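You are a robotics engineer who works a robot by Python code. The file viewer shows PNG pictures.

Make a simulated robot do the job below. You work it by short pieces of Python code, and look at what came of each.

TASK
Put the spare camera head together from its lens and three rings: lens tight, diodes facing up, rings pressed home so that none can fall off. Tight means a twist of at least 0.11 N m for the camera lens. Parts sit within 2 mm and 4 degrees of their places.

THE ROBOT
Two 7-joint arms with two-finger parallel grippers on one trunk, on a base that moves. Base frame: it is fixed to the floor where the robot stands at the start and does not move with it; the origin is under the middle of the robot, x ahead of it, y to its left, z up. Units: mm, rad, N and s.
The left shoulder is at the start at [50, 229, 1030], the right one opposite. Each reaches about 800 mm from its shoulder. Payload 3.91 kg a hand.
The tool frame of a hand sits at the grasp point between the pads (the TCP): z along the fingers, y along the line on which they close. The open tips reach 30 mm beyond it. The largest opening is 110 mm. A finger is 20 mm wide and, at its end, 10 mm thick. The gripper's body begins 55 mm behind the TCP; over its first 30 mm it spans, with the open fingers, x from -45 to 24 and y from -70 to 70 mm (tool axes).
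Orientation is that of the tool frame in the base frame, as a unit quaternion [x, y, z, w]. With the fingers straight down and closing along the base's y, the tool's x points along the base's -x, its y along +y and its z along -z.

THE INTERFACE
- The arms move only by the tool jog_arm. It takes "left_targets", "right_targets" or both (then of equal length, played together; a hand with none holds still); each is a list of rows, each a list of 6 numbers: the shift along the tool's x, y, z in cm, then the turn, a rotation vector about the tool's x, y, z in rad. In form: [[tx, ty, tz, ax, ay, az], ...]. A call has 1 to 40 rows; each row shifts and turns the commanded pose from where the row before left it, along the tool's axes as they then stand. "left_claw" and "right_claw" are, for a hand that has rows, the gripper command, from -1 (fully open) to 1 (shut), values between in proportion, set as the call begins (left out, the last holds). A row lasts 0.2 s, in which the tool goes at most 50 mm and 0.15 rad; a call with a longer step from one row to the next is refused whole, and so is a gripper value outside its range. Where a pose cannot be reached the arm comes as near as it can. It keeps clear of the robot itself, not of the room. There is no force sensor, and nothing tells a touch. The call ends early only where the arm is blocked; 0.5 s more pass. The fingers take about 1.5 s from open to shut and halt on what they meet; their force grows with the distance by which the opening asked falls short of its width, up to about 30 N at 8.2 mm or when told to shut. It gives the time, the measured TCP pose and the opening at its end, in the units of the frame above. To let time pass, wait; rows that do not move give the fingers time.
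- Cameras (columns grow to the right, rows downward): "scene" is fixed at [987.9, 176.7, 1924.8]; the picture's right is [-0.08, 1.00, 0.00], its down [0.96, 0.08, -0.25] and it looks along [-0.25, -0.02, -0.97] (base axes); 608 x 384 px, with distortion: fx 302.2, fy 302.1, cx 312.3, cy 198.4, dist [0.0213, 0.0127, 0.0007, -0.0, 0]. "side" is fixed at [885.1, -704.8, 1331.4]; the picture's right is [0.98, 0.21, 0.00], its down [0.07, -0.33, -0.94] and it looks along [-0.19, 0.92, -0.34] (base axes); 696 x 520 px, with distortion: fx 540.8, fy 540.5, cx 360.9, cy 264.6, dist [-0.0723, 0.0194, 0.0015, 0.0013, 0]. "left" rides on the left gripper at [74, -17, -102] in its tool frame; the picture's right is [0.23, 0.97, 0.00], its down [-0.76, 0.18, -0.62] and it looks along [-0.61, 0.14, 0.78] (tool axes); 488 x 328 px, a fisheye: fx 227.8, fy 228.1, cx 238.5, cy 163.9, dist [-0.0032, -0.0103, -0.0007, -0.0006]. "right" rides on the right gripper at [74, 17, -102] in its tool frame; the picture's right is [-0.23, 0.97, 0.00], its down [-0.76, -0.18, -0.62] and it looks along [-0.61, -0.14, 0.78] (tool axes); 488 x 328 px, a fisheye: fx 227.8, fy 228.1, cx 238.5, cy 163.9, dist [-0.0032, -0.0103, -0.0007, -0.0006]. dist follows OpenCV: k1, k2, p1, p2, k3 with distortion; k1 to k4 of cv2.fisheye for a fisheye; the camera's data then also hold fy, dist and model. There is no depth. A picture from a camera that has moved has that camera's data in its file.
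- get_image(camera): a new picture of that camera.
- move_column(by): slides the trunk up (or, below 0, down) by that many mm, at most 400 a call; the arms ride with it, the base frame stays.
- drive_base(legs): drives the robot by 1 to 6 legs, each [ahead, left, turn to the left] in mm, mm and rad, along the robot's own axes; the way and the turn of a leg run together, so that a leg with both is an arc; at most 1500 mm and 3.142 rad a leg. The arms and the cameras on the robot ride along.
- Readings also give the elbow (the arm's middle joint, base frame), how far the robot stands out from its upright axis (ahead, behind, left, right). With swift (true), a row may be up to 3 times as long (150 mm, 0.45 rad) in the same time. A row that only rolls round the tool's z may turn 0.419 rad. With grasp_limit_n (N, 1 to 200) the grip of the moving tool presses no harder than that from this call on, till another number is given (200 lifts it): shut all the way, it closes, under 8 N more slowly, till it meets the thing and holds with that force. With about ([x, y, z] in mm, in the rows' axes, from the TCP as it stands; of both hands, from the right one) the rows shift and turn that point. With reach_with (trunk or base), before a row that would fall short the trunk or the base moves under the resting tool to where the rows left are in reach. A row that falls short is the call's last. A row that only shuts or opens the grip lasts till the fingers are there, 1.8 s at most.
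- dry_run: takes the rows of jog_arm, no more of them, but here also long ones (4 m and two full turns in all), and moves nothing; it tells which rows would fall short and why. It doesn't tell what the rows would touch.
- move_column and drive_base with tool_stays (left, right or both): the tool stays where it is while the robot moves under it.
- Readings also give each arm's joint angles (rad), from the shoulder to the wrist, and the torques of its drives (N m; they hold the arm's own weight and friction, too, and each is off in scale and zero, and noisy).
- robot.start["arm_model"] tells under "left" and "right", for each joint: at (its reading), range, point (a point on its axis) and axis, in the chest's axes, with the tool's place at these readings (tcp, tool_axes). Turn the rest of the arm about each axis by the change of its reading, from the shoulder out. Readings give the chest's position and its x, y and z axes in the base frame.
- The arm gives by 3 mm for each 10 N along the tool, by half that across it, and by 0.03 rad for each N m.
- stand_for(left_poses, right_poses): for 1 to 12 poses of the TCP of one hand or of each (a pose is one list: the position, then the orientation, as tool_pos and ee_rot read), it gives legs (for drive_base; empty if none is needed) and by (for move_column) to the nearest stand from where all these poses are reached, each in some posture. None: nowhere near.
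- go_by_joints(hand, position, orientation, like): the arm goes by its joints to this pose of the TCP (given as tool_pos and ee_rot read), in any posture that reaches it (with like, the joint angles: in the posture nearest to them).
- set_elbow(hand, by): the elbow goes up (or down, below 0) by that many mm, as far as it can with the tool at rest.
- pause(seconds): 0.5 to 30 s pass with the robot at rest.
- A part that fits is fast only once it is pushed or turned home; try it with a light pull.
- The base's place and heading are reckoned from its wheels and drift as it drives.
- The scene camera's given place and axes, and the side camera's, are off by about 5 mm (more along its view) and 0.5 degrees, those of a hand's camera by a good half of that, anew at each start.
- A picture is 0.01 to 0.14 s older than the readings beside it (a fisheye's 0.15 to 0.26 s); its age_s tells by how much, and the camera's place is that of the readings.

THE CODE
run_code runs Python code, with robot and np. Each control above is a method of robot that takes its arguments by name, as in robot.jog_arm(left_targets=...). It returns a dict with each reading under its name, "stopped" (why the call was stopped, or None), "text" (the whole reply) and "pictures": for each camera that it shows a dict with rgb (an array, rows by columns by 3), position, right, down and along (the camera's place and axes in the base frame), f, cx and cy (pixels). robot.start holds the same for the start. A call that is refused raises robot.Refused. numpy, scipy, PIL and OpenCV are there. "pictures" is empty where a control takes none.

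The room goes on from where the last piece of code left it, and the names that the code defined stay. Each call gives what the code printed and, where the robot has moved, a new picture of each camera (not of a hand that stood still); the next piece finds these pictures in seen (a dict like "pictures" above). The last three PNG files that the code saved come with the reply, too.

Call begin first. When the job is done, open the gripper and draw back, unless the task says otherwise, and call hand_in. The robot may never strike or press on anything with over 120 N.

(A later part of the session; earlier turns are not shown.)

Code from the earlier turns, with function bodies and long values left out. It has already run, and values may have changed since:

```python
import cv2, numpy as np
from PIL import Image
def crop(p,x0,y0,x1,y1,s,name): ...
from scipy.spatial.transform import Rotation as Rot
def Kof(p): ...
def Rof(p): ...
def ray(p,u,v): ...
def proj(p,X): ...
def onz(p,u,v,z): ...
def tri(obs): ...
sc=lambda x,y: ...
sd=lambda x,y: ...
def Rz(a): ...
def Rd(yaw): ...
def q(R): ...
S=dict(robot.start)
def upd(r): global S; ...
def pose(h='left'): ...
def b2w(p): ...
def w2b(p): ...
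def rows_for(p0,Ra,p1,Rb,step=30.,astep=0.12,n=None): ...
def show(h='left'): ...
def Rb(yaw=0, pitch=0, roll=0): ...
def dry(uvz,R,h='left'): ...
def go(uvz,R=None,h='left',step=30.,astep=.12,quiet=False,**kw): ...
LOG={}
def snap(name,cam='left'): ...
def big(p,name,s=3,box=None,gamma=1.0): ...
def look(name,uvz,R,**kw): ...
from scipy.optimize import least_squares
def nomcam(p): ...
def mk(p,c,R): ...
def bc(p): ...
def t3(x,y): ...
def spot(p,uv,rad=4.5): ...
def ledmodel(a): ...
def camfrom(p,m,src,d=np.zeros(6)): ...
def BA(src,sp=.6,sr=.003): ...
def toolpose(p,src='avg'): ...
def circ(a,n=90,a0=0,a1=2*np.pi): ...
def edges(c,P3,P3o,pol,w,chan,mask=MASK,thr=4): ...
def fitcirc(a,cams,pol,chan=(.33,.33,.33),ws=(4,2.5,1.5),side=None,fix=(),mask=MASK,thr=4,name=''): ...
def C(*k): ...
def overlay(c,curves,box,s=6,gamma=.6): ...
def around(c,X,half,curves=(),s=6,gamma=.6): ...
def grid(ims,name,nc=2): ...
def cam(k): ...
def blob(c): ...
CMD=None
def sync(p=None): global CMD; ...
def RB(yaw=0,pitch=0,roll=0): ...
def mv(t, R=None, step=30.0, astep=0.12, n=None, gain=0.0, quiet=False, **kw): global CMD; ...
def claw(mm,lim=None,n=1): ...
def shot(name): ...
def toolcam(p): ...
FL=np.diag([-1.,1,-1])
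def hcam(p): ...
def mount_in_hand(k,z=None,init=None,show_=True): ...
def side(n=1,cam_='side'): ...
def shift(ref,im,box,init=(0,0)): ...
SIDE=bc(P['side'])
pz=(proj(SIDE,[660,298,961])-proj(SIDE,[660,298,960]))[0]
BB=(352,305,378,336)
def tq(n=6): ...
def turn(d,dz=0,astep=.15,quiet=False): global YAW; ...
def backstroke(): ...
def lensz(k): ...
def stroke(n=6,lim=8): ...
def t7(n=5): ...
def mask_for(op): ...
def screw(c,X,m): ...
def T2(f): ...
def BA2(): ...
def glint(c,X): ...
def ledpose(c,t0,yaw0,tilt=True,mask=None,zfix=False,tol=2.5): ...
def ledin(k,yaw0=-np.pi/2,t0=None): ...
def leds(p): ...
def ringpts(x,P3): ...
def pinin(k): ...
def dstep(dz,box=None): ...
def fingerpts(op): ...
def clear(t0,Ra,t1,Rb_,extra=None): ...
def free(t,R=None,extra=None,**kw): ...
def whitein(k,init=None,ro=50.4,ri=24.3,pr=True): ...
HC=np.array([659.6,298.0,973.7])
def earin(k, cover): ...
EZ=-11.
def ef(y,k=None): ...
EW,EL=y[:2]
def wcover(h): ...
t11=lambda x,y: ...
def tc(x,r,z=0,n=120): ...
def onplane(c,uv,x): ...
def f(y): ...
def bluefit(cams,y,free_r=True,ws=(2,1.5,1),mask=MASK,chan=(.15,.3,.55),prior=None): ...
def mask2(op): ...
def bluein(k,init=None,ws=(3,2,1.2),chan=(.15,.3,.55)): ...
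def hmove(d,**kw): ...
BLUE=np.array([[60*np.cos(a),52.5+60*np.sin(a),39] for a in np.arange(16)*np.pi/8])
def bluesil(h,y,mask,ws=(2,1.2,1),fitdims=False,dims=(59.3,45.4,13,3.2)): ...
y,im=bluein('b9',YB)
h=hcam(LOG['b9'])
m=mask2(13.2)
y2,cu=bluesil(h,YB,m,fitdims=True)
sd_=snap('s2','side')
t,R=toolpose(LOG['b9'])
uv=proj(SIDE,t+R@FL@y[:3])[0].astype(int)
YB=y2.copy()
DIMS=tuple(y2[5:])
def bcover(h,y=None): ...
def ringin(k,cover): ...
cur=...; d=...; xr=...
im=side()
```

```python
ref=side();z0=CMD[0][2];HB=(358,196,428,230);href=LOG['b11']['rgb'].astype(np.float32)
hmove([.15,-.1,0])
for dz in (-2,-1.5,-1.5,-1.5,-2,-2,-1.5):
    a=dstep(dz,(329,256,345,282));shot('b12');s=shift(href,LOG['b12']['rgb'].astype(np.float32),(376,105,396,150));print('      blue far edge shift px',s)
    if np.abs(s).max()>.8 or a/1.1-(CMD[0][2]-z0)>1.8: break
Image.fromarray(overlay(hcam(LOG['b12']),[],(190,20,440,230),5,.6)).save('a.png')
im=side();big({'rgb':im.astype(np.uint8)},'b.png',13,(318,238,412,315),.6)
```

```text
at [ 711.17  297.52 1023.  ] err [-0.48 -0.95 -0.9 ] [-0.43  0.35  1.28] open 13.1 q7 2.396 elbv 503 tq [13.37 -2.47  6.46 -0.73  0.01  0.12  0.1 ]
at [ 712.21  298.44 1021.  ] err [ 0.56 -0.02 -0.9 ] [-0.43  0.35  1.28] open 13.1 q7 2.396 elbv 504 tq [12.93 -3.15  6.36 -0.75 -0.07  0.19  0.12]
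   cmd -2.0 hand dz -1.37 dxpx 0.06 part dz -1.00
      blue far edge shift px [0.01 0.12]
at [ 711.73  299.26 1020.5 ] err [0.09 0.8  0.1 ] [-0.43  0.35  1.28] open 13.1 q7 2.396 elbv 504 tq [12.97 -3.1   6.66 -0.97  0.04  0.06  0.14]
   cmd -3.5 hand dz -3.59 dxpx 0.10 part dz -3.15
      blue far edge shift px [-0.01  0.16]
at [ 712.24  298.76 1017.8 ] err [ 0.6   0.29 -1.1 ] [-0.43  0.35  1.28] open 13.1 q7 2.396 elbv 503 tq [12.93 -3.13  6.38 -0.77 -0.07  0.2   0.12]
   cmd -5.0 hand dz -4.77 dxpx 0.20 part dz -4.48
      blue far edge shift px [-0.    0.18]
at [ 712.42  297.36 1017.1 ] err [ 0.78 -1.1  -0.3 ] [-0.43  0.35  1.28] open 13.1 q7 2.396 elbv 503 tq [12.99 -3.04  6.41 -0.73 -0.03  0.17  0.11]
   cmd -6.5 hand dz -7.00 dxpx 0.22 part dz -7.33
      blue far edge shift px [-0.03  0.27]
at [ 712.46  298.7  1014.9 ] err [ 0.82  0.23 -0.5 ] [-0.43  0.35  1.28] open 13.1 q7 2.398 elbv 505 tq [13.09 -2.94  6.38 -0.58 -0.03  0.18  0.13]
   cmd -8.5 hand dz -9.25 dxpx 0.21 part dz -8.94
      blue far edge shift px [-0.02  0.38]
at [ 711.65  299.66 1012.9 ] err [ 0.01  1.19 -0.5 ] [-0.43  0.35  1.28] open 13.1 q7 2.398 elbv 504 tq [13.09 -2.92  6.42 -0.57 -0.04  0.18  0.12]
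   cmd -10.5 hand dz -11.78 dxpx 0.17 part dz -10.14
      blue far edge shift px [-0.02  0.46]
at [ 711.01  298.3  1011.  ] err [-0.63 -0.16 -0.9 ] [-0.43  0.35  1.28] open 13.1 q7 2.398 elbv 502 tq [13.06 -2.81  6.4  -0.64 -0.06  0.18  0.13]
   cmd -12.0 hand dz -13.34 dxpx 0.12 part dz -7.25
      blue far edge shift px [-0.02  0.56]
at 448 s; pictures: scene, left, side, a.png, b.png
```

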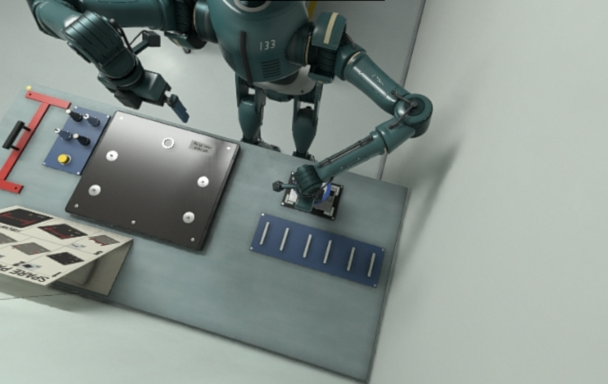

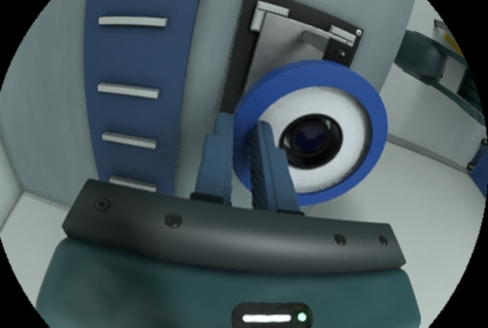

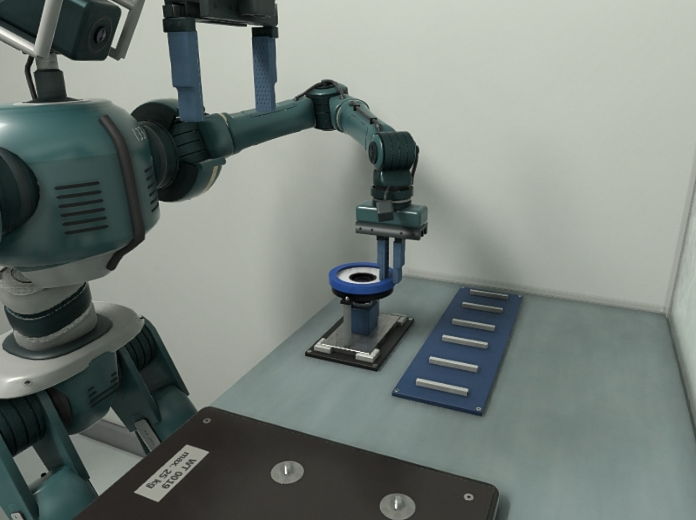

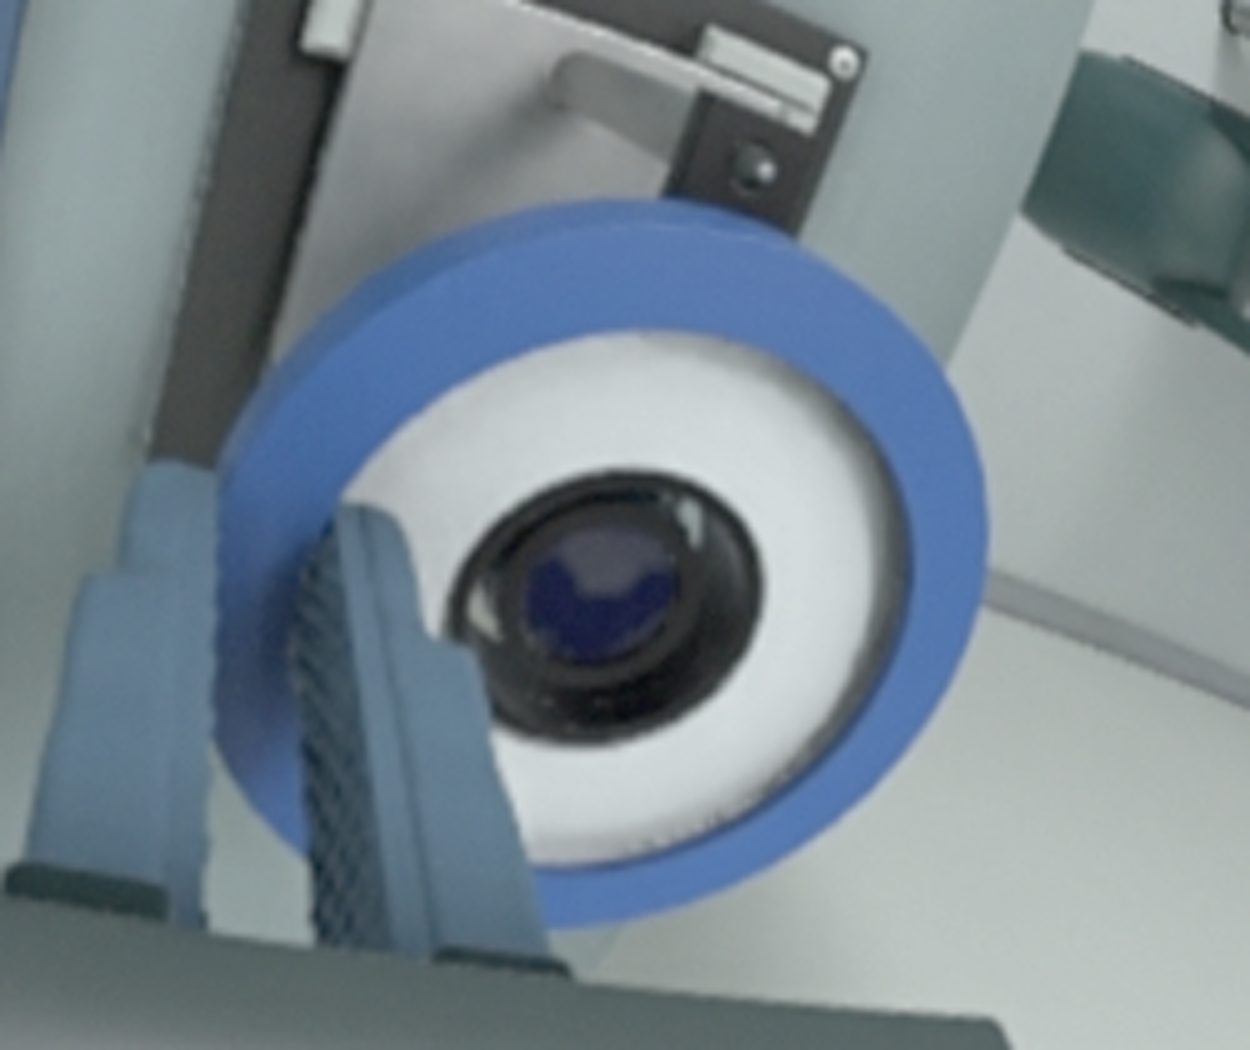

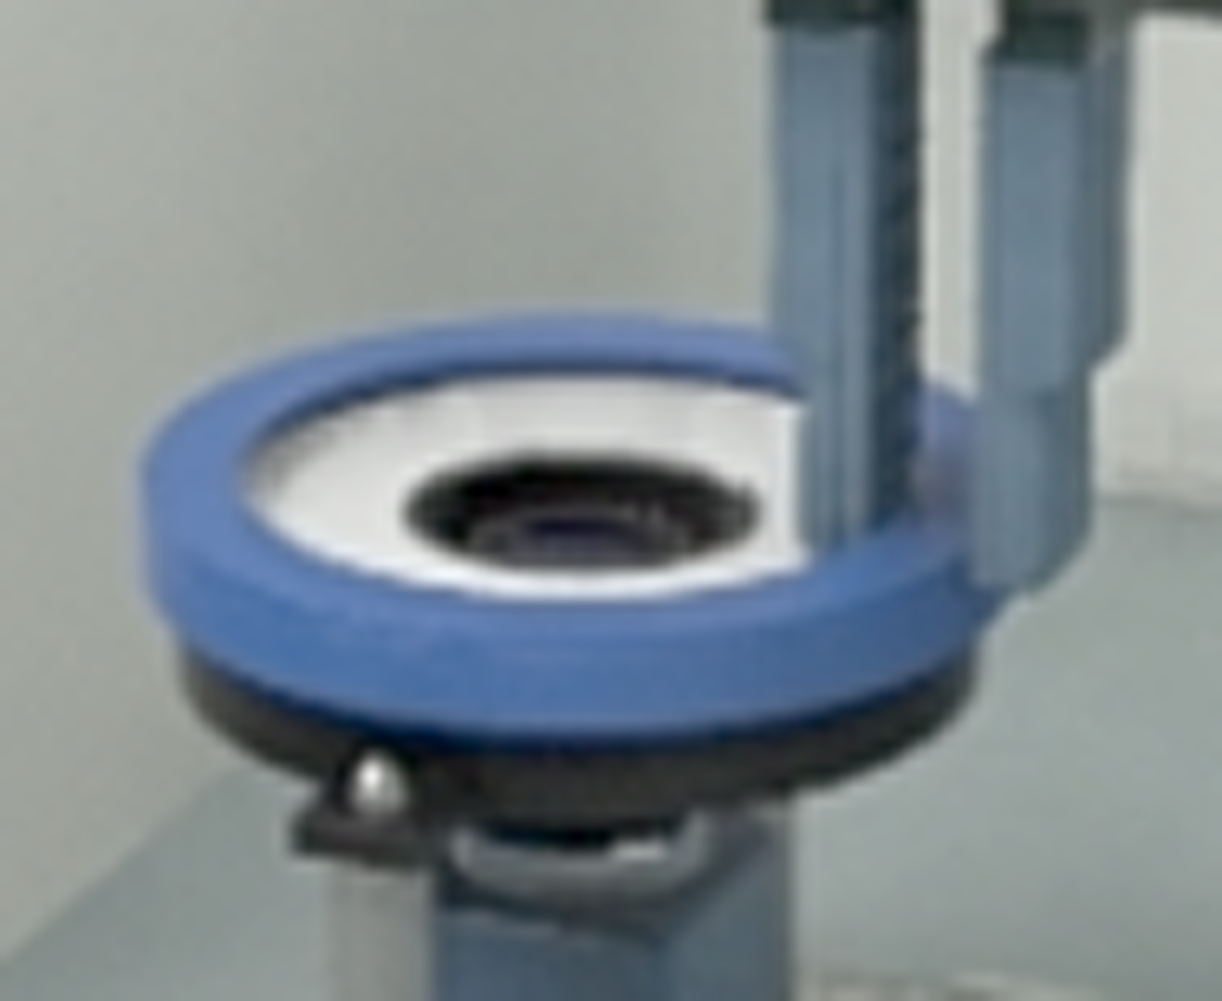

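```python
for dz in (-1,-1):
    a=dstep(dz)
    if S['left_joint torques'][0]<12: break
claw(26,lim=200)
mv(CMD[0]+[0,0,25],step=8)
TOPZ=987.
free([659.8,297.9,1035],step=15)
claw(95)
def topin(k,z=None):
    shot(k);p=LOG[k];h=hcam(p);t,R=toolpose(p);Rh=R@FL;x=Rh.T@(np.array([659.5,297.8,986])-t)
    y,cu=bluesil(h,[*x,0,0],mask2(S['left_opening']),ws=(3,1.5,1),dims=DIMS)
    n=Rh@Rot.from_rotvec([y[3],y[4],0]).as_matrix()[:,2];print('   bench',t+Rh@y[:3],'tilt',np.array([-n[1],n[0]])*1000);return y,cu
y,cu=topin('b13');Image.fromarray(overlay(hcam(LOG['b13']),cu,(130,0,350,200),6,.6)).save('a.png')
```

```text
at [ 711.01  298.3  1011.  ] err [-0.63 -0.16  0.1 ] [-0.43  0.35  1.28] open 13.1 q7 2.4 elbv 502 tq [11.67 -2.56  5.97 -0.66 -0.05  0.31  0.1 ]
   cmd -13.0 hand dz -13.56 dxpx 0.11
opening 26.2
at [ 712.32  298.36 1034.2 ] err [ 0.68 -0.1  -1.7 ] [-0.43  0.35  1.28] open 26.2 q7 2.393 elbv 501 tq [13.78 -2.89  6.7  -1.12  0.08  0.04  0.06]
at [ 660.77  296.99 1034.  ] err [ 0.97 -0.91 -1.  ] [ 1.4  -3.73  1.28] open 26.2 q7 2.494 elbv 520 tq [11.36 -3.09  6.18 -0.56  0.06  0.07  0.12]
opening 95.3
blue sil [  0.35   0.95 -47.17] [2.5  6.04] [59.25 46.07 13.22  2.95] n [67, 5, 23, 70] med 0.1
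   bench [659.62 298.36 986.85] tilt [-5.03 -1.48]
at 453 s; pictures: scene, left, side, a.png
```

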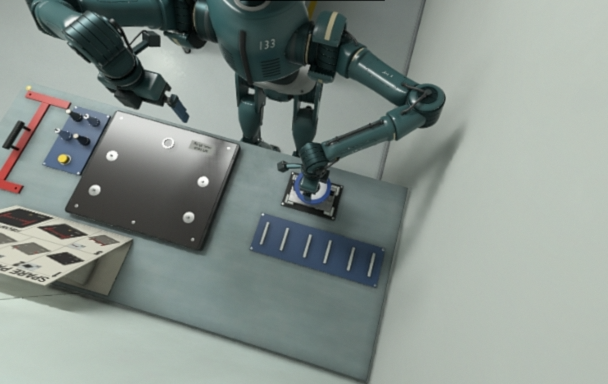

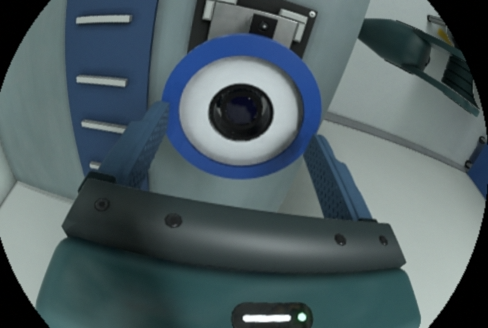

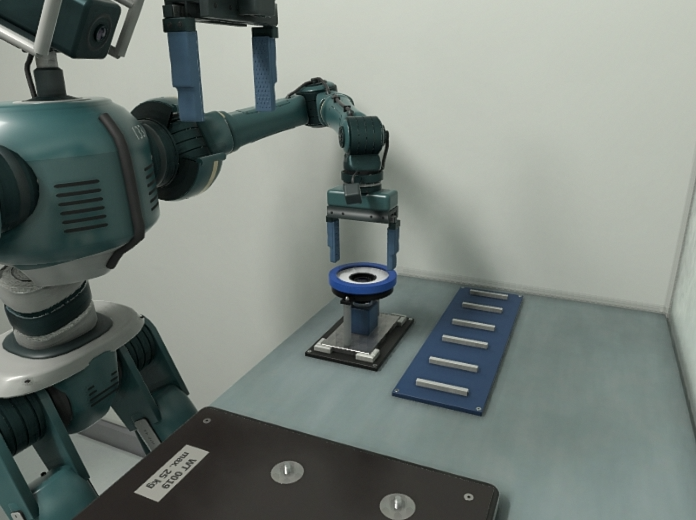

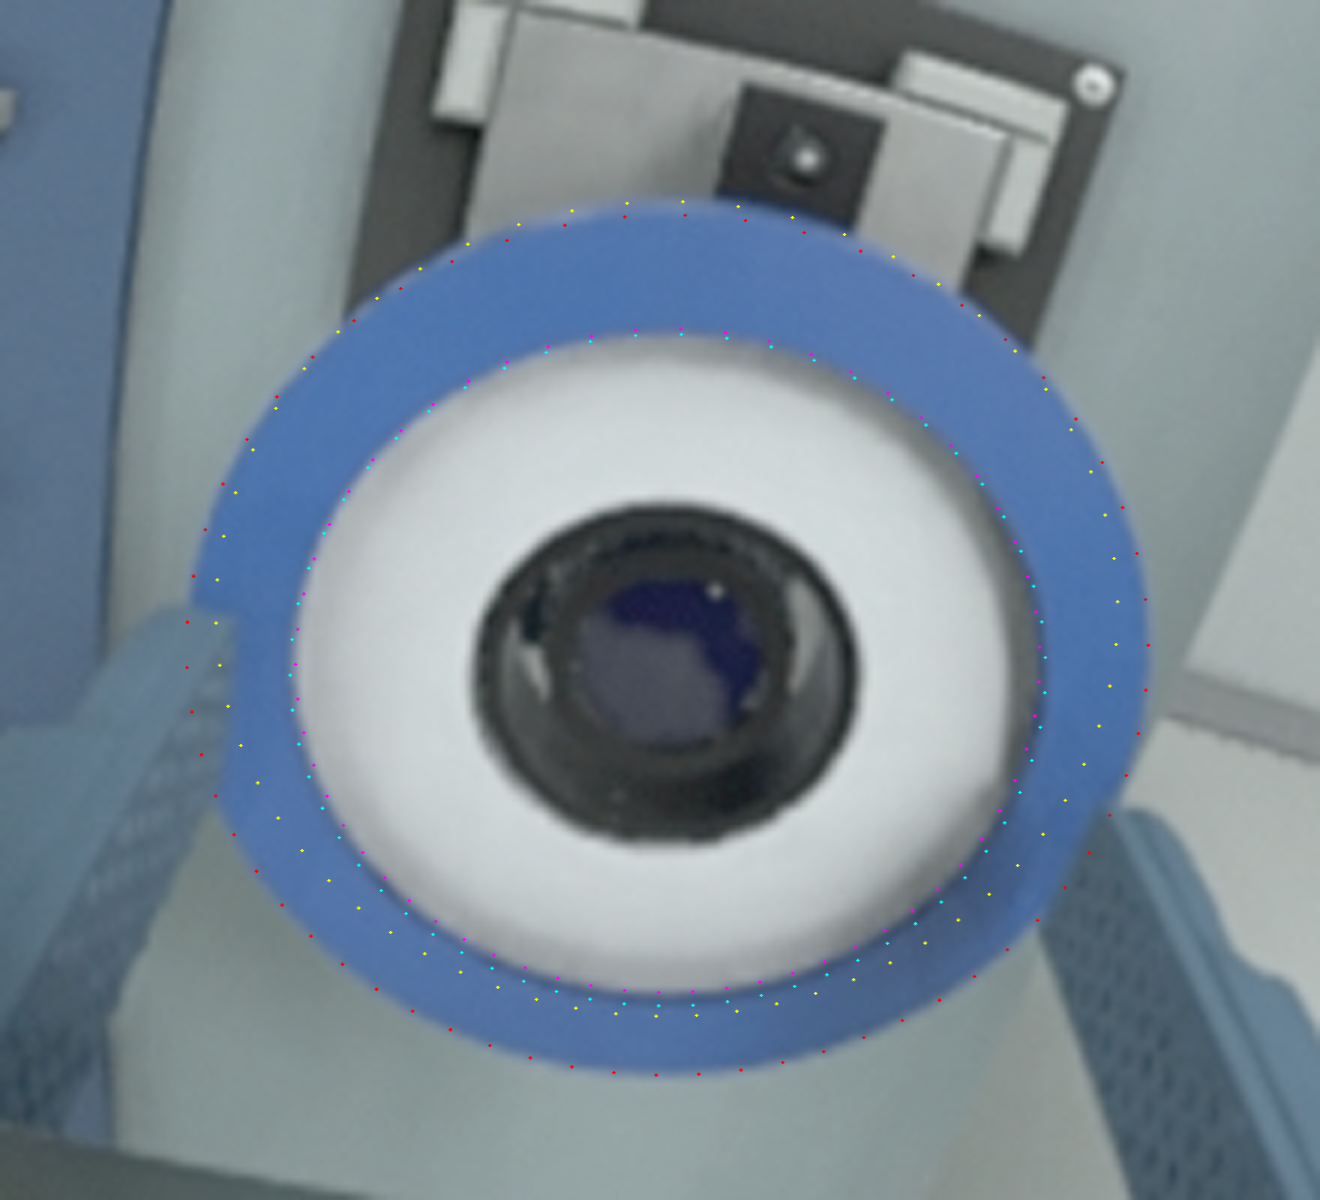

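```python
hmove([y[0],y[1]-.4,y[2]+32],step=5)
ref=side();z0=CMD[0][2];HB=(330,202,394,230);FB=(350,282,382,298)
def press(n,dz=-2):
    for i in range(n):
        r=mv(CMD[0]+[0,0,dz],step=2);im=side()
        print('   cmd %.1f'%(CMD[0][2]-z0),'blue dz %.2f'%(shift(ref,im,FB)[1]/pz[1]),'plate',shift(ref,im,(318,335,392,366)))
        if r.get('stopped'): break
press(8)
```

```text
at [ 659.51  298.17 1019.6 ] err [-0.16  0.26  0.17] [ 0.84 -2.24  0.77] open 95.3 q7 2.501 elbv 522 tq [10.96 -2.8   5.88 -0.75 -0.11  0.21  0.05]
at [ 658.88  299.26 1017.4 ] err [-0.79  1.36 -0.03] [ 0.84 -2.24  0.77] open 95.3 q7 2.499 elbv 521 tq [11.41 -2.71  5.9  -0.55  0.03  0.19  0.07]
   cmd -2.0 blue dz 0.07 plate [0. 0.]
at [ 659.02  299.09 1017.3 ] err [-0.65  1.18  1.87] [ 1.82  2.13 -2.04] open 95.3 q7 2.492 elbv 522 tq [ 9.15 -2.91  4.66 -0.08 -0.1   0.39  0.02]
   cmd -4.0 blue dz 0.21 plate [-0.  0.]
at [ 659.02  299.09 1017.2 ] err [-0.65  1.18  3.77] [ 4.92 -0.4  -3.31] open 95.3 q7 2.492 elbv 524 tq [ 7.7  -4.19  4.08  0.03  0.27  0.86  0.18]
   cmd -6.0 blue dz 0.19 plate [-0.  0.]
at [ 659.02  299.09 1017.2 ] err [-0.65  1.18  5.77] [ 4.92 -0.4  -3.31] open 95.3 q7 2.491 elbv 522 tq [ 5.82 -3.7   2.65  0.11  0.04  0.86  0.09]
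   cmd -8.0 blue dz 0.19 plate [-0.01  0.  ]
at [ 659.02  299.09 1017.2 ] err [-0.65  1.18  7.77] [ 2.11 -0.68 -3.31] open 95.3 q7 2.491 elbv 522 tq [ 4.37 -3.81  1.56  0.26 -0.01  0.98  0.1 ]
   cmd -10.0 blue dz 0.20 plate [-0.  0.]
at [ 659.02  299.09 1017.1 ] err [-0.65  1.18  9.67] [ 3.65 -1.94 -3.31] open 95.3 q7 2.491 elbv 523 tq [ 2.89 -4.03  0.49  0.54 -0.08  1.19  0.15]
   cmd -12.0 blue dz 0.18 plate [-0.01  0.01]
at [ 659.04  298.99 1017.1 ] err [-0.63  1.08 11.67] [ 3.65 -1.94 -3.31] open 95.3 q7 2.491 elbv 523 tq [ 1.38 -4.11 -0.54  0.75 -0.1   1.4   0.15]
   cmd -14.0 blue dz 0.17 plate [-0.  0.]
at [ 659.04  298.99 1017.1 ] err [-0.63  1.08 13.67] [ 3.65 -1.94 -3.31] open 95.3 q7 2.489 elbv 523 tq [ 0.   -4.19 -1.63  0.97 -0.1   1.57  0.14]
   cmd -16.0 blue dz 0.16 plate [0. 0.]
at 458 s; pictures: scene, left, side
```

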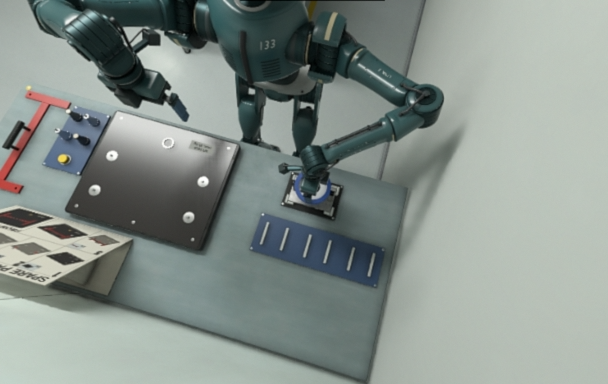

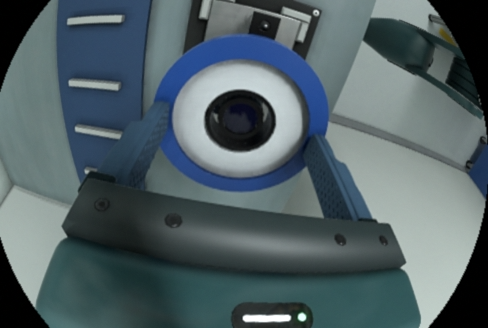

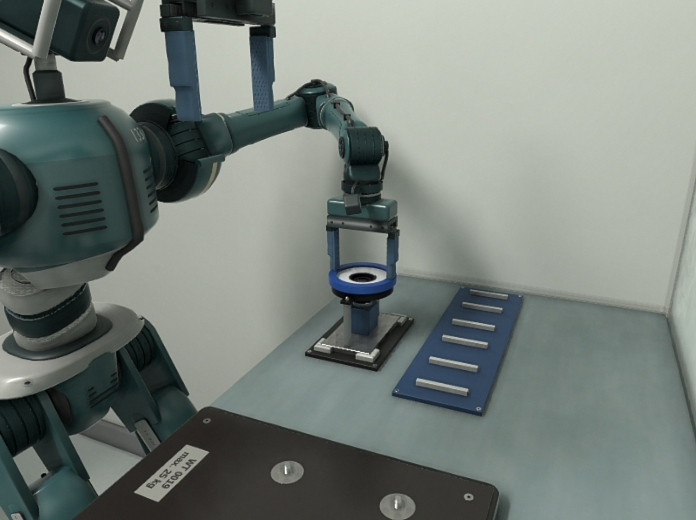

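```python
mv(CMD[0]+[0,0,32],step=6,gain=0)
claw(28)
y,cu=topin('b14')
free(CMD[0]+CMD[1]@FL@np.array([y[0]+.4,y[1]-52.6,0]),step=15,gain=0)
shot('b15');h=hcam(LOG['b15']);t,R=toolpose(LOG['b15']);x=(R@FL).T@(np.array([659.5,298,986.9])-t)
y,cu=bluesil(h,[*x,0,0],mask2(28),ws=(3,1.5,1),dims=DIMS);print(x)
hmove([y[0]+.4,y[1]-52.6,x[2]+25.3],step=4)
shot('b15');h=hcam(LOG['b15']);y,cu=bluesil(h,[-.4,52.6,-25.3,0,0],mask2(28),ws=(3,1.5,1),dims=DIMS)
```

```text
at [ 659.8   300.27 1034.4 ] err [ 0.13  2.36 -1.03] [ 2.11 -0.68 -2.04] open 95.3 q7 2.487 elbv 524 tq [11.84 -3.78  6.28 -0.49  0.04  0.05  0.14]
opening 28.3
blue sil [ -0.75   0.17 -48.34] [ 4.24 11.45] [59.25 46.07 13.22  2.95] n [54, 5, 20, 32] med 0.11
   bench [659.13 297.32 987.18] tilt [-9.71  3.03]
at [ 712.46  297.68 1036.2 ] err [ 0.37 -0.    0.68] [ 1.82  2.13 -3.31] open 28.3 q7 2.391 elbv 503 tq [13.26 -2.35  6.49 -0.49 -0.09  0.12  0.13]
blue sil [  0.27  52.88 -48.72] [-1.73  6.99] [59.25 46.07 13.22  2.95] n [60, 14, 33, 31] med 0.08
[  0.42  52.63 -49.67]
at [ 710.54  298.61 1011.7 ] err [-1.32  0.24  0.55] [ 2.11 -0.68 -3.31] open 28.3 q7 2.402 elbv 504 tq [12.72 -2.89  6.48 -0.94  0.01  0.16  0.05]
blue sil [ -0.73  52.1  -23.74] [-0.95  6.32] [59.25 46.07 13.22  2.95] n [61, 18, 31, 22] med 0.1
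at 466 s; pictures: scene, left, side
```

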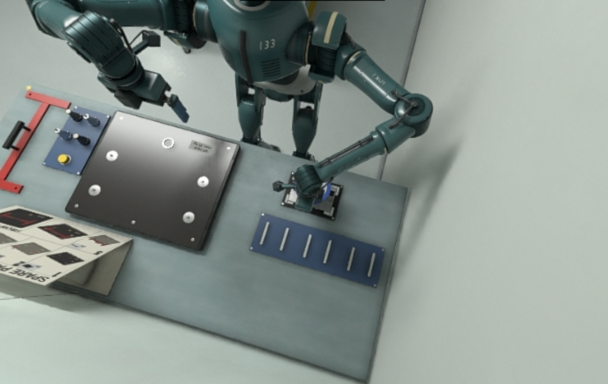

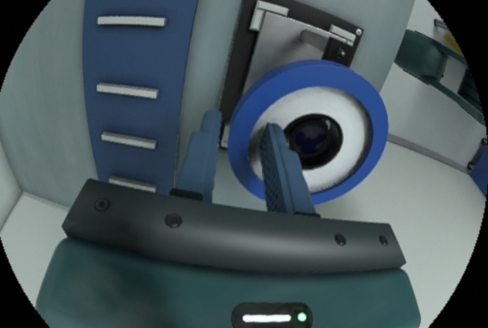

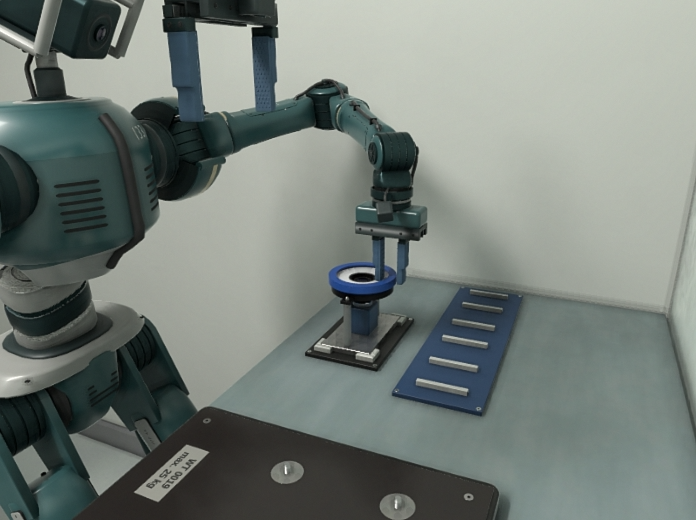

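```python
hmove([-.2,-.4,0.8])
claw(19);claw(0,lim=18)
ref=side();z0=CMD[0][2];HB=(358,204,428,238);print(tq(2))
def rep():
    im=side();print('   cmd %.1f'%(CMD[0][2]-z0),*['%s %.2f'%(n,shift(ref,im,b)[1]/pz[1]) for n,b in (('hand',HB),('blueL',(326,264,345,290)),('blueF',FB),('ear',(339,294,354,306)),('body',BB),('plate',(325,337,385,352)))])
for dz in (1.1,1.1,1.0):
    mv(CMD[0]+[0,0,dz]);rep()
mv([*CMD[0][:2],z0]);rep()
```

```text
at [ 711.79  298.46 1010.6 ] err [-0.46  0.29 -1.35] [ 2.11 -0.68 -2.04] open 28.3 q7 2.4 elbv 503 tq [13.57 -2.1   6.54 -0.6   0.04  0.05  0.09]
opening 19.1
opening 13.4
[13.22 -2.44  6.29 -0.5   0.06  0.08  0.11]
at [ 712.09  298.52 1010.7 ] err [-0.17  0.35 -2.35] [ 2.11 -0.68 -2.04] open 13.4 q7 2.4 elbv 503 tq [14.6  -1.93  7.15 -0.41 -0.03 -0.01  0.14]
   cmd 1.1 hand -0.00 blueL 0.01 blueF -0.00 ear 0.01 body -0.05 plate -0.00
at [ 712.09  298.52 1010.7 ] err [-0.17  0.35 -3.45] [ 2.11 -0.68 -2.04] open 13.4 q7 2.4 elbv 503 tq [14.   -2.59  7.15 -0.93 -0.05  0.04  0.09]
   cmd 2.2 hand 0.03 blueL 0.03 blueF -0.01 ear -0.01 body -0.02 plate -0.05
at [ 711.01  298.3  1015.6 ] err [-1.25  0.13  0.45] [ 2.1  -0.68 -0.5 ] open 13.4 q7 2.4 elbv 501 tq [13.39 -3.01  6.41 -0.97  0.06  0.05  0.05]
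   cmd 3.2 hand 3.07 blueL 1.64 blueF 2.28 ear -0.00 body 0.03 plate -0.05
at [ 711.75  299.17 1011.6 ] err [-0.51  1.   -0.35] [ 0.55  0.58 -0.5 ] open 13.4 q7 2.398 elbv 500 tq [13.39 -2.56  6.47 -0.69  0.01  0.14  0.08]
   cmd 0.0 hand 0.56 blueL 0.19 blueF 0.38 ear -0.01 body 0.03 plate -0.05
at 470 s; pictures: scene, left, side
```

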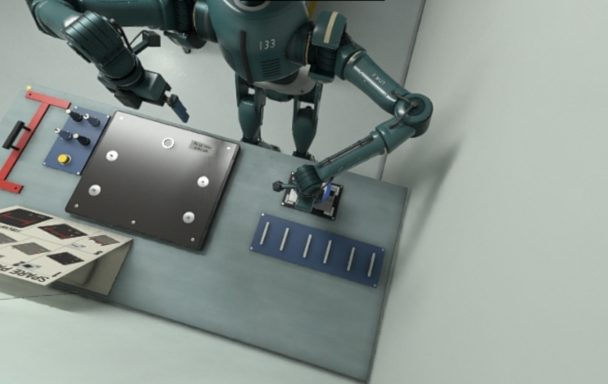

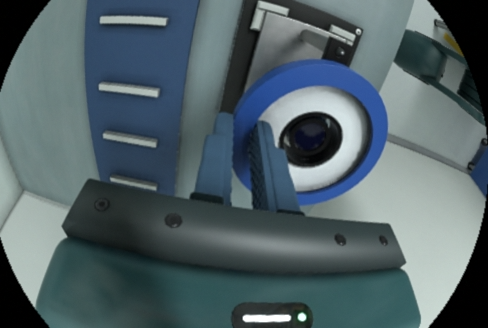

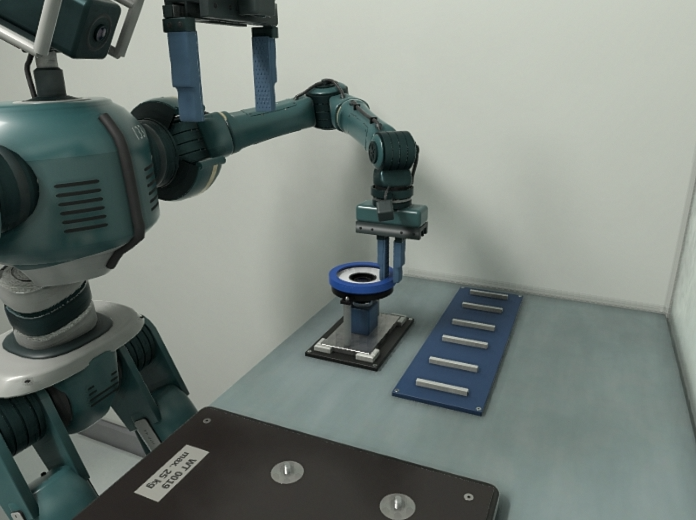

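```python
mv(CMD[0]+[0,0,-.5]);rep();print(tq(2))
z1=CMD[0][2]
for dz in (1.1,1.1,1.0):
    mv(CMD[0]+[0,0,dz]);rep()
mv([*CMD[0][:2],z1]);rep()
```

```text
at [ 711.75  299.17 1011.6 ] err [-0.51  1.    0.15] [ 0.55  0.58 -0.5 ] open 13.4 q7 2.398 elbv 500 tq [13.6  -2.21  6.43 -0.53 -0.01  0.13  0.1 ]
   cmd -0.5 hand -0.28 blueL -0.19 blueF -0.18 ear -0.02 body 0.02 plate -0.05
[13.48 -2.23  6.51 -0.66 -0.01  0.12  0.1 ]
at [ 711.75  299.17 1011.7 ] err [-0.51  1.   -0.85] [ 0.55  0.58 -0.5 ] open 13.4 q7 2.4 elbv 500 tq [13.42 -2.54  6.47 -0.65  0.    0.11  0.1 ]
   cmd 0.6 hand -0.19 blueL -0.15 blueF -0.14 ear -0.01 body 0.03 plate -0.05
at [ 712.5   299.01 1011.9 ] err [ 0.24  0.84 -1.75] [ 0.55  0.58 -0.5 ] open 13.4 q7 2.398 elbv 500 tq [13.86 -2.15  6.6  -0.69  0.03  0.05  0.08]
   cmd 1.7 hand 0.13 blueL 0.04 blueF 0.12 ear -0.01 body -0.07 plate -0.05
at [ 712.2   299.46 1013.2 ] err [-0.06  1.29 -1.45] [ 0.55  0.58 -0.5 ] open 13.4 q7 2.398 elbv 500 tq [13.88 -2.12  6.68 -0.67  0.04  0.06  0.09]
   cmd 2.7 hand 1.30 blueL 0.71 blueF 1.05 ear 0.01 body -0.05 plate -0.05
at [ 712.42  298.89 1011.5 ] err [0.16 0.72 0.05] [ 0.55  0.58 -0.5 ] open 13.4 q7 2.4 elbv 502 tq [12.4  -2.88  6.07 -0.79 -0.04  0.2   0.1 ]
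   cmd -0.5 hand -0.23 blueL -0.15 blueF -0.15 ear -0.02 body 0.02 plate -0.05
at 473 s; pictures: scene, side
```

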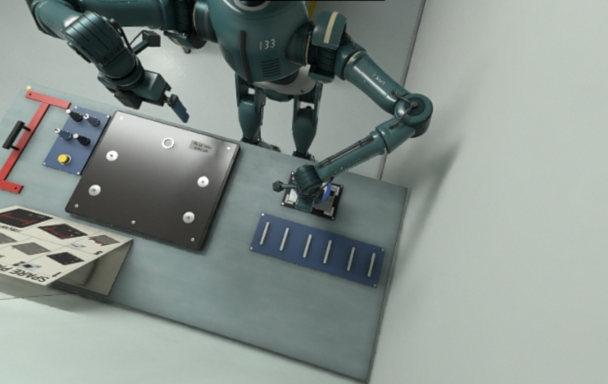

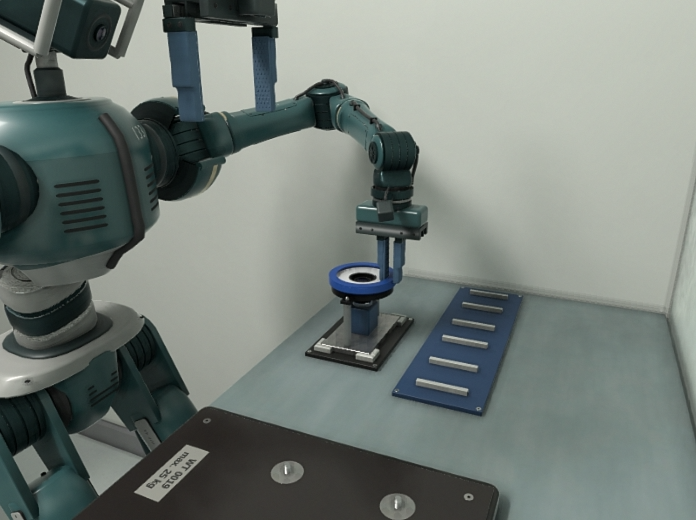

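```python
claw(22,lim=200);claw(0,lim=3);print(S['left_opening']);rep()
z1=CMD[0][2]
mv(CMD[0]+[0,0,5],step=1.5);rep()
big({'rgb':side().astype(np.uint8)},'b.png',13,(318,238,412,315),.6)
mv([*CMD[0][:2],z1+.3],step=1.5);rep()
claw(26,lim=200);rep()
```

```text
opening 22.6
opening 14.2
14.2
   cmd -0.5 hand -1.67 blueL -0.30 blueF -0.19 ear -0.02 body 0.01 plate -0.05
at [ 711.36  298.58 1014.3 ] err [-0.9   0.41 -2.15] [ 0.55  0.58 -0.5 ] open 14.2 q7 2.4 elbv 503 tq [14.11 -1.96  6.83 -0.71 -0.05  0.01  0.08]
   cmd 4.5 hand 3.34 blueL 0.09 blueF 1.10 ear 0.02 body 0.03 plate -0.05
at [ 711.77  299.58 1011.3 ] err [-0.49  1.41 -0.45] [ 0.55  0.58 -0.5 ] open 14.1 q7 2.4 elbv 503 tq [12.83 -2.    6.39 -0.39 -0.09  0.2   0.15]
   cmd -0.2 hand -0.87 blueL -0.04 blueF 0.10 ear 0.02 body -0.00 plate -0.05
opening 25.9
   cmd -0.2 hand -1.24 blueL -0.15 blueF -0.16 ear -0.01 body -0.00 plate -0.05
at 478 s; pictures: scene, left, side, b.png
```

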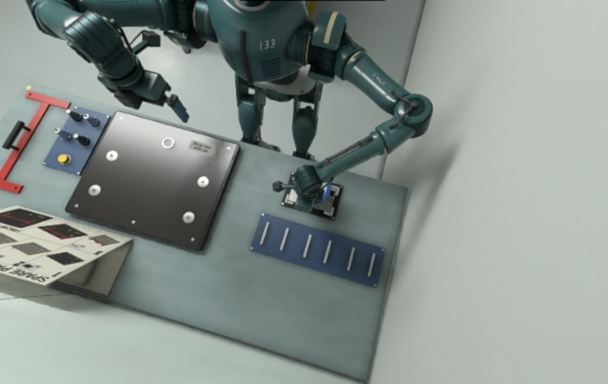

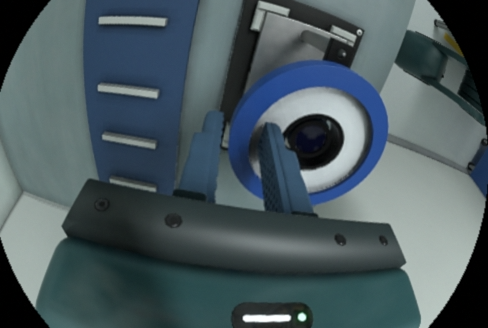

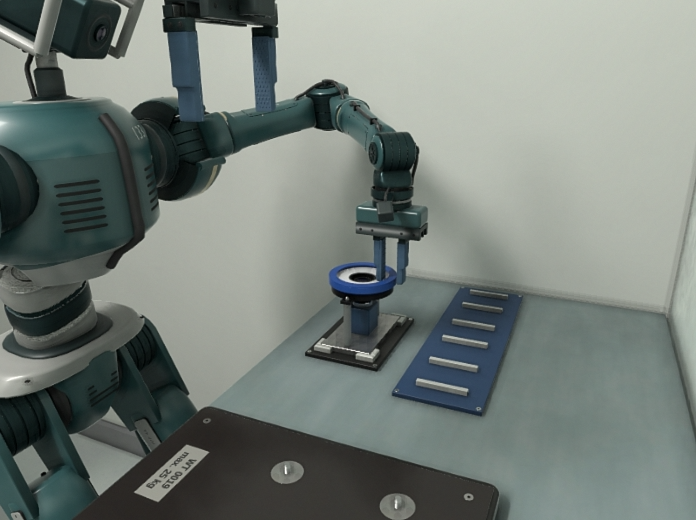

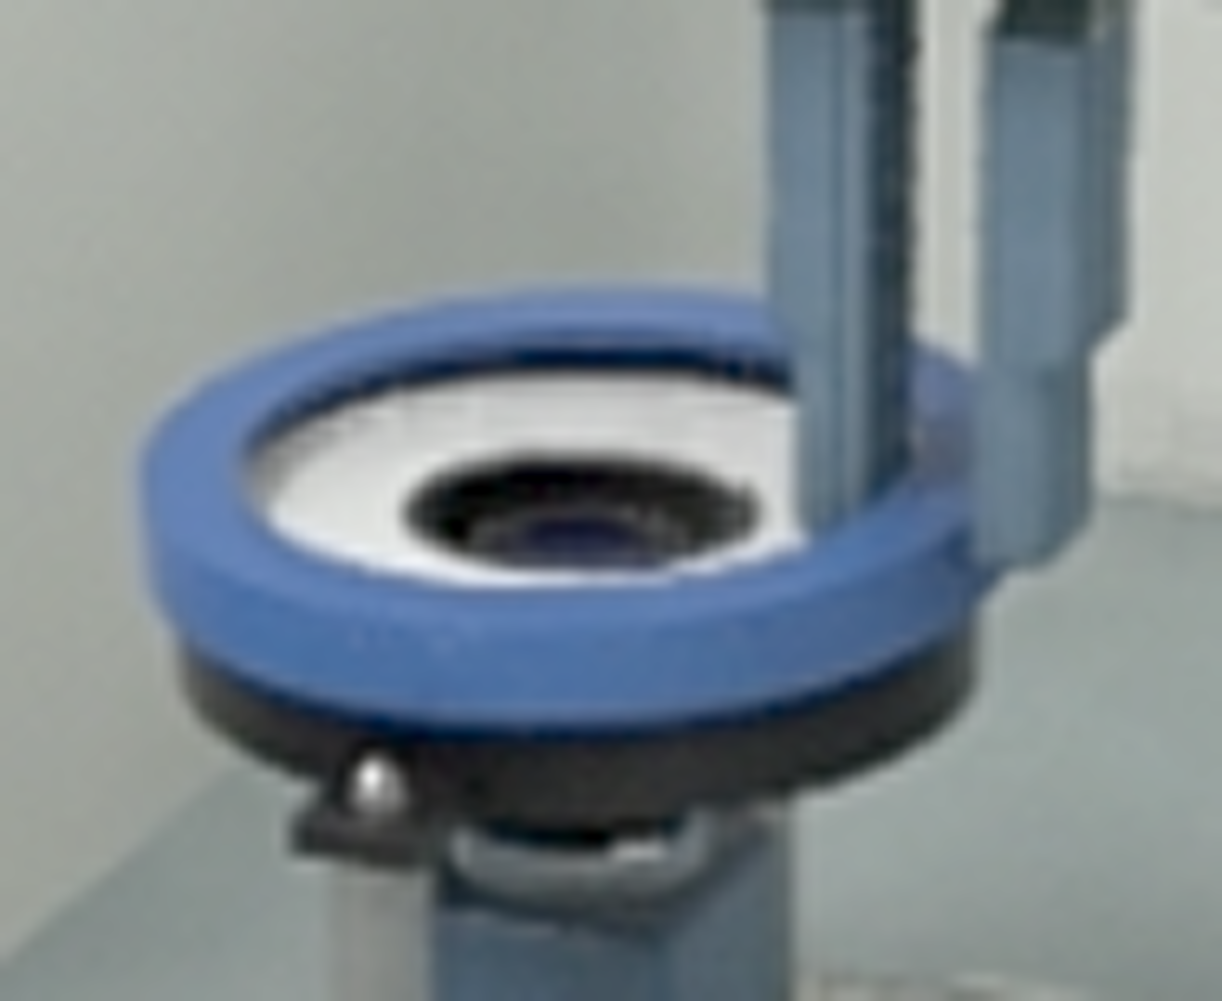

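```python
def rep():
    im=side();print('   ',*['%s %.2f'%(n,shift(ref,im,b)[1]/pz[1]) for n,b in (('blueL',(326,264,345,290)),('blueF',FB),('ear',(339,294,354,306)),('body',BB),('plate',(325,337,385,352)))])
def presshome(yaw,k):
    free([659.8,297.9,1036],RB(yaw),step=15)
    claw(95,lim=200)
    y,cu=topin(k);zt=CMD[0][2]+y[2]+29.85
    hmove([y[0],y[1]-.4,y[2]+32],step=5);rep()
    for i in range(6):
        r=mv(CMD[0]+[0,0,-2.7],step=1.5);rep()
        if r.get('stopped'): break
    upd(robot.pause(seconds=1));snap(k+'p')
    mv([*CMD[0][:2],1036],step=4);rep()
mv(CMD[0]+[0,0,25],step=6)
presshome(np.pi/2,'b16')
presshome(0,'b17')
```

```text
at [ 712.58  298.62 1035.7 ] err [ 0.32  0.45 -1.05] [ 0.55  0.58 -0.5 ] open 25.9 q7 2.386 elbv 501 tq [13.75 -2.41  6.4  -0.55 -0.05  0.04  0.14]
at [ 658.74  298.93 1034.2 ] err [-1.06  1.03 -1.8 ] [ 3.1  -2.53  1.79] open 25.9 q7 2.492 elbv 522 tq [11.57 -3.35  6.13 -0.94  0.07  0.08  0.06]
opening 94.9
blue sil [ -0.3   -0.32 -48.14] [-3.61  6.78] [59.25 46.07 13.22  2.95] n [66, 4, 20, 71] med 0.09
   bench [659.15 298.11 987.04] tilt [-6.69 -1.29]
at [ 660.33  297.62 1018.6 ] err [ 0.22 -0.41 -0.54] [ 1.29  4.11 -3.29] open 94.9 q7 2.489 elbv 521 tq [11.47 -3.29  6.11 -0.52 -0.06  0.19  0.13]
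    blueL -0.49 blueF -0.21 ear -0.01 body -0.01 plate -0.04
at [ 660.16  296.97 1017.5 ] err [ 0.04 -1.06  1.06] [ 1.58  1.3  -6.1 ] open 94.5 q7 2.491 elbv 521 tq [11.69 -2.45  5.87 -0.5  -0.16  0.21  0.13]
    blueL -0.52 blueF -0.14 ear 0.00 body 0.04 plate 0.02
at [ 660.26  296.99 1017.5 ] err [ 0.14 -1.04  3.76] [-1.24  1.02 -6.1 ] open 94.5 q7 2.491 elbv 521 tq [ 8.49 -3.5   4.42 -0.46 -0.15  0.44  0.12]
    blueL -0.42 blueF -0.04 ear -0.01 body 0.02 plate 0.02
at [ 660.24  297.09 1017.4 ] err [ 0.12 -0.94  6.36] [-1.24  1.02 -6.1 ] open 94.5 q7 2.485 elbv 522 tq [ 7.34 -3.12  2.28 -0.13 -0.08  0.31  0.08]
    blueL -0.51 blueF -0.06 ear -0.01 body 0.05 plate 0.01
at [ 660.24  297.09 1017.4 ] err [ 0.12 -0.94  9.06] [-1.24  1.02 -6.1 ] open 94.5 q7 2.484 elbv 522 tq [ 4.7  -3.41  1.39 -0.06 -0.22  0.52  0.08]
    blueL -0.50 blueF -0.06 ear -0.03 body 0.05 plate 0.02
at [ 660.26  296.99 1017.3 ] err [ 0.14 -1.04 11.66] [ 0.31 -0.25 -6.1 ] open 94.5 q7 2.484 elbv 519 tq [ 2.43 -3.44 -0.11  0.23 -0.2   0.9   0.05]
    blueL -0.53 blueF -0.07 ear -0.04 body 0.05 plate 0.02
at [ 660.26  296.99 1017.3 ] err [ 0.14 -1.04 14.36] [-1.24  1.02 -6.1 ] open 94.5 q7 2.484 elbv 519 tq [ 0.96 -3.66 -1.25  0.38 -0.25  1.03  0.08]
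    blueL -0.52 blueF -0.06 ear -0.03 body 0.04 plate 0.02
at [ 659.61  297.68 1036.7 ] err [-0.51 -0.36  0.7 ] [-1.24  1.02 -6.1 ] open 94.9 q7 2.482 elbv 521 tq [11.42 -2.97  6.02 -0.95  0.03  0.08  0.09]
    blueL -0.05 blueF -0.05 ear -0.02 body 0.03 plate 0.02
at [ 659.73  297.6  1036.6 ] err [-0.07 -0.3   0.6 ] [-2.39  3.78 -2.32] open 94.9 q7 0.916 elbv 521 tq [11.15 -3.12  6.27 -0.38 -0.07  0.17  0.09]
opening 94.9
blue sil [ -1.11   1.28 -50.7 ] [-1.96 -0.86] [59.25 46.07 13.22  2.95] n [21, 7, 10, 65] med 0.09
   bench [659.22 298.13 986.22] tilt [-3.56  2.33]
at [ 659.78  299.35 1018.9 ] err [1.15 0.7  1.36] [-1.23  0.28  0.6 ] open 94.9 q7 0.923 elbv 524 tq [11.38 -2.33  5.97 -0.26 -0.02  0.11  0.07]
    blueL -0.04 blueF 0.27 ear -0.01 body -0.01 plate 0.02
at [ 659.82  297.62 1017.  ] err [ 1.19 -1.02  2.16] [ 0.96 -1.51  2.59] open 94.9 q7 0.925 elbv 527 tq [10.12 -3.08  5.21 -0.3   0.04  0.26  0.07]
    blueL -0.04 blueF 0.22 ear -0.03 body -0.07 plate -0.04
at [ 659.82  297.62 1016.9 ] err [ 1.19 -1.02  4.76] [ 1.16 -3.5   2.59] open 94.9 q7 0.925 elbv 524 tq [ 7.66 -2.61  3.91 -0.16 -0.09  0.59  0.09]
    blueL -0.11 blueF 0.17 ear -0.02 body 0.01 plate 0.01
at [ 659.73  297.6  1016.9 ] err [ 1.09 -1.04  7.46] [ 1.16 -3.5   2.59] open 94.9 q7 0.925 elbv 524 tq [ 5.76 -3.57  2.24 -0.04  0.04  0.75  0.05]
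    blueL -0.08 blueF 0.16 ear -0.05 body 0.01 plate 0.02
at [ 659.73  297.6  1016.8 ] err [ 1.09 -1.04 10.06] [ 1.35 -5.49  2.59] open 94.9 q7 0.923 elbv 524 tq [ 3.2  -3.25  0.67  0.27 -0.11  1.15  0.1 ]
    blueL -0.14 blueF 0.14 ear -0.05 body 0.01 plate 0.01
at [ 659.75  297.5  1016.8 ] err [ 1.11 -1.14 12.76] [ 1.35 -5.49  2.59] open 94.9 q7 0.923 elbv 524 tq [ 1.74 -3.5  -0.45  0.54 -0.14  1.32  0.11]
    blueL -0.15 blueF 0.09 ear -0.06 body -0.02 plate 0.01
at [ 659.75  297.5  1016.8 ] err [ 1.11 -1.14 15.46] [ 1.55 -7.48  2.59] open 94.9 q7 0.923 elbv 525 tq [ 0.21 -3.3  -1.49  0.56 -0.09  1.52  0.07]
    blueL -0.17 blueF 0.09 ear -0.09 body -0.00 plate 0.01
at [ 657.94  299.38 1038.8 ] err [-0.7   0.74  2.8 ] [-1.43  2.27  0.6 ] open 94.9 q7 0.918 elbv 525 tq [11.45 -2.67  6.07 -0.8   0.04  0.05  0.08]
    blueL -0.08 blueF 0.01 ear -0.07 body -0.01 plate 0.01
at 501 s; pictures: scene, left, side
```

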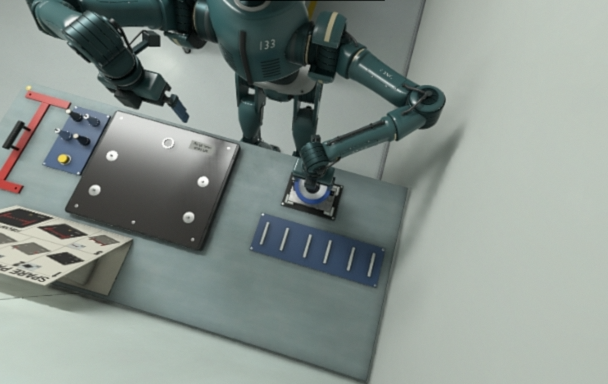

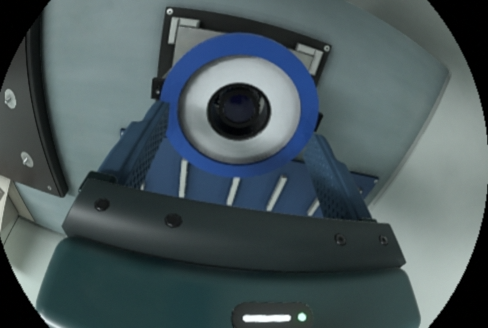

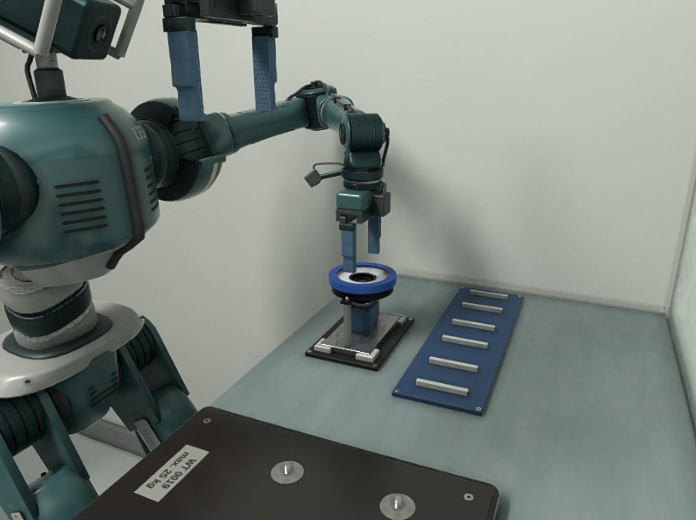

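```python
claw(28)
free([712.2,298.2,1036],RB(np.pi/2),step=15,gain=.3)
shot('b18');h=hcam(LOG['b18']);t,R=toolpose(LOG['b18']);x=(R@FL).T@(np.array([659.5,298,986.9])-t)
y,cu=bluesil(h,[*x,0,0],mask2(28),ws=(3,1.5,1),dims=DIMS)
hmove([y[0]+.4,y[1]-52.6,y[2]+24.8],step=4)
shot('b18');y,cu=bluesil(hcam(LOG['b18']),[-.4,52.6,-24.8,0,0],mask2(28),ws=(3,1.5,1),dims=DIMS)
if abs(y[1]-52.6)>.4: hmove([0,.7*(y[1]-52.6),0])
claw(22);claw(0,lim=3);rep();r0=side()
for i in range(2):
    mv(CMD[0]+[0,0,2.5],step=1.3);rep();print('    hand',shift(r0,side(),HB)[1]/pz[1]/1.1)
big({'rgb':side().astype(np.uint8)},'b.png',13,(318,238,412,315),.6)
claw(28,lim=200);rep()
```

```text
opening 27.7
at [ 712.33  297.34 1035.6 ] err [ 0.13 -0.86 -0.4 ] [-1.83  4.08  3.06] open 27.7 q7 2.382 elbv 498 tq [13.13 -3.23  6.59 -0.87  0.01  0.15  0.13]
blue sil [ -0.22  53.42 -50.83] [-4.6   1.82] [59.25 46.07 13.22  2.95] n [60, 15, 34, 37] med 0.09
at [ 711.5   299.42 1012.  ] err [0.11 1.31 2.15] [ 0.26  1.59 -3.49] open 27.7 q7 2.393 elbv 499 tq [12.77 -2.52  6.23 -0.38 -0.08  0.21  0.15]
blue sil [ -0.09  52.55 -24.47] [-3.54  2.94] [59.25 46.07 13.22  2.95] n [60, 19, 31, 27] med 0.1
opening 21.5
opening 13.6
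    blueL -0.00 blueF -0.07 ear -0.08 body -0.07 plate -0.06
at [ 711.3   299.38 1011.8 ] err [-0.09  1.27 -0.55] [ 0.26  1.59 -3.49] open 13.6 q7 2.393 elbv 499 tq [15.58 -2.07  7.86 -0.93  0.09 -0.17  0.04]
    blueL -0.00 blueF -0.05 ear -0.08 body -0.12 plate -0.07
    hand 0.035203268138849636
at [ 712.05  298.21 1015.4 ] err [0.66 0.1  0.55] [-2.55  1.31 -3.49] open 13.6 q7 2.389 elbv 502 tq [13.9  -3.    6.66 -1.28 -0.09  0.03  0.07]
    blueL -0.01 blueF -0.00 ear -0.09 body 0.02 plate 0.02
    hand 3.93895901460306
opening 27.7
    blueL -0.05 blueF 0.00 ear -0.09 body -0.01 plate 0.08
at 513 s; pictures: scene, left, side, b.png
```

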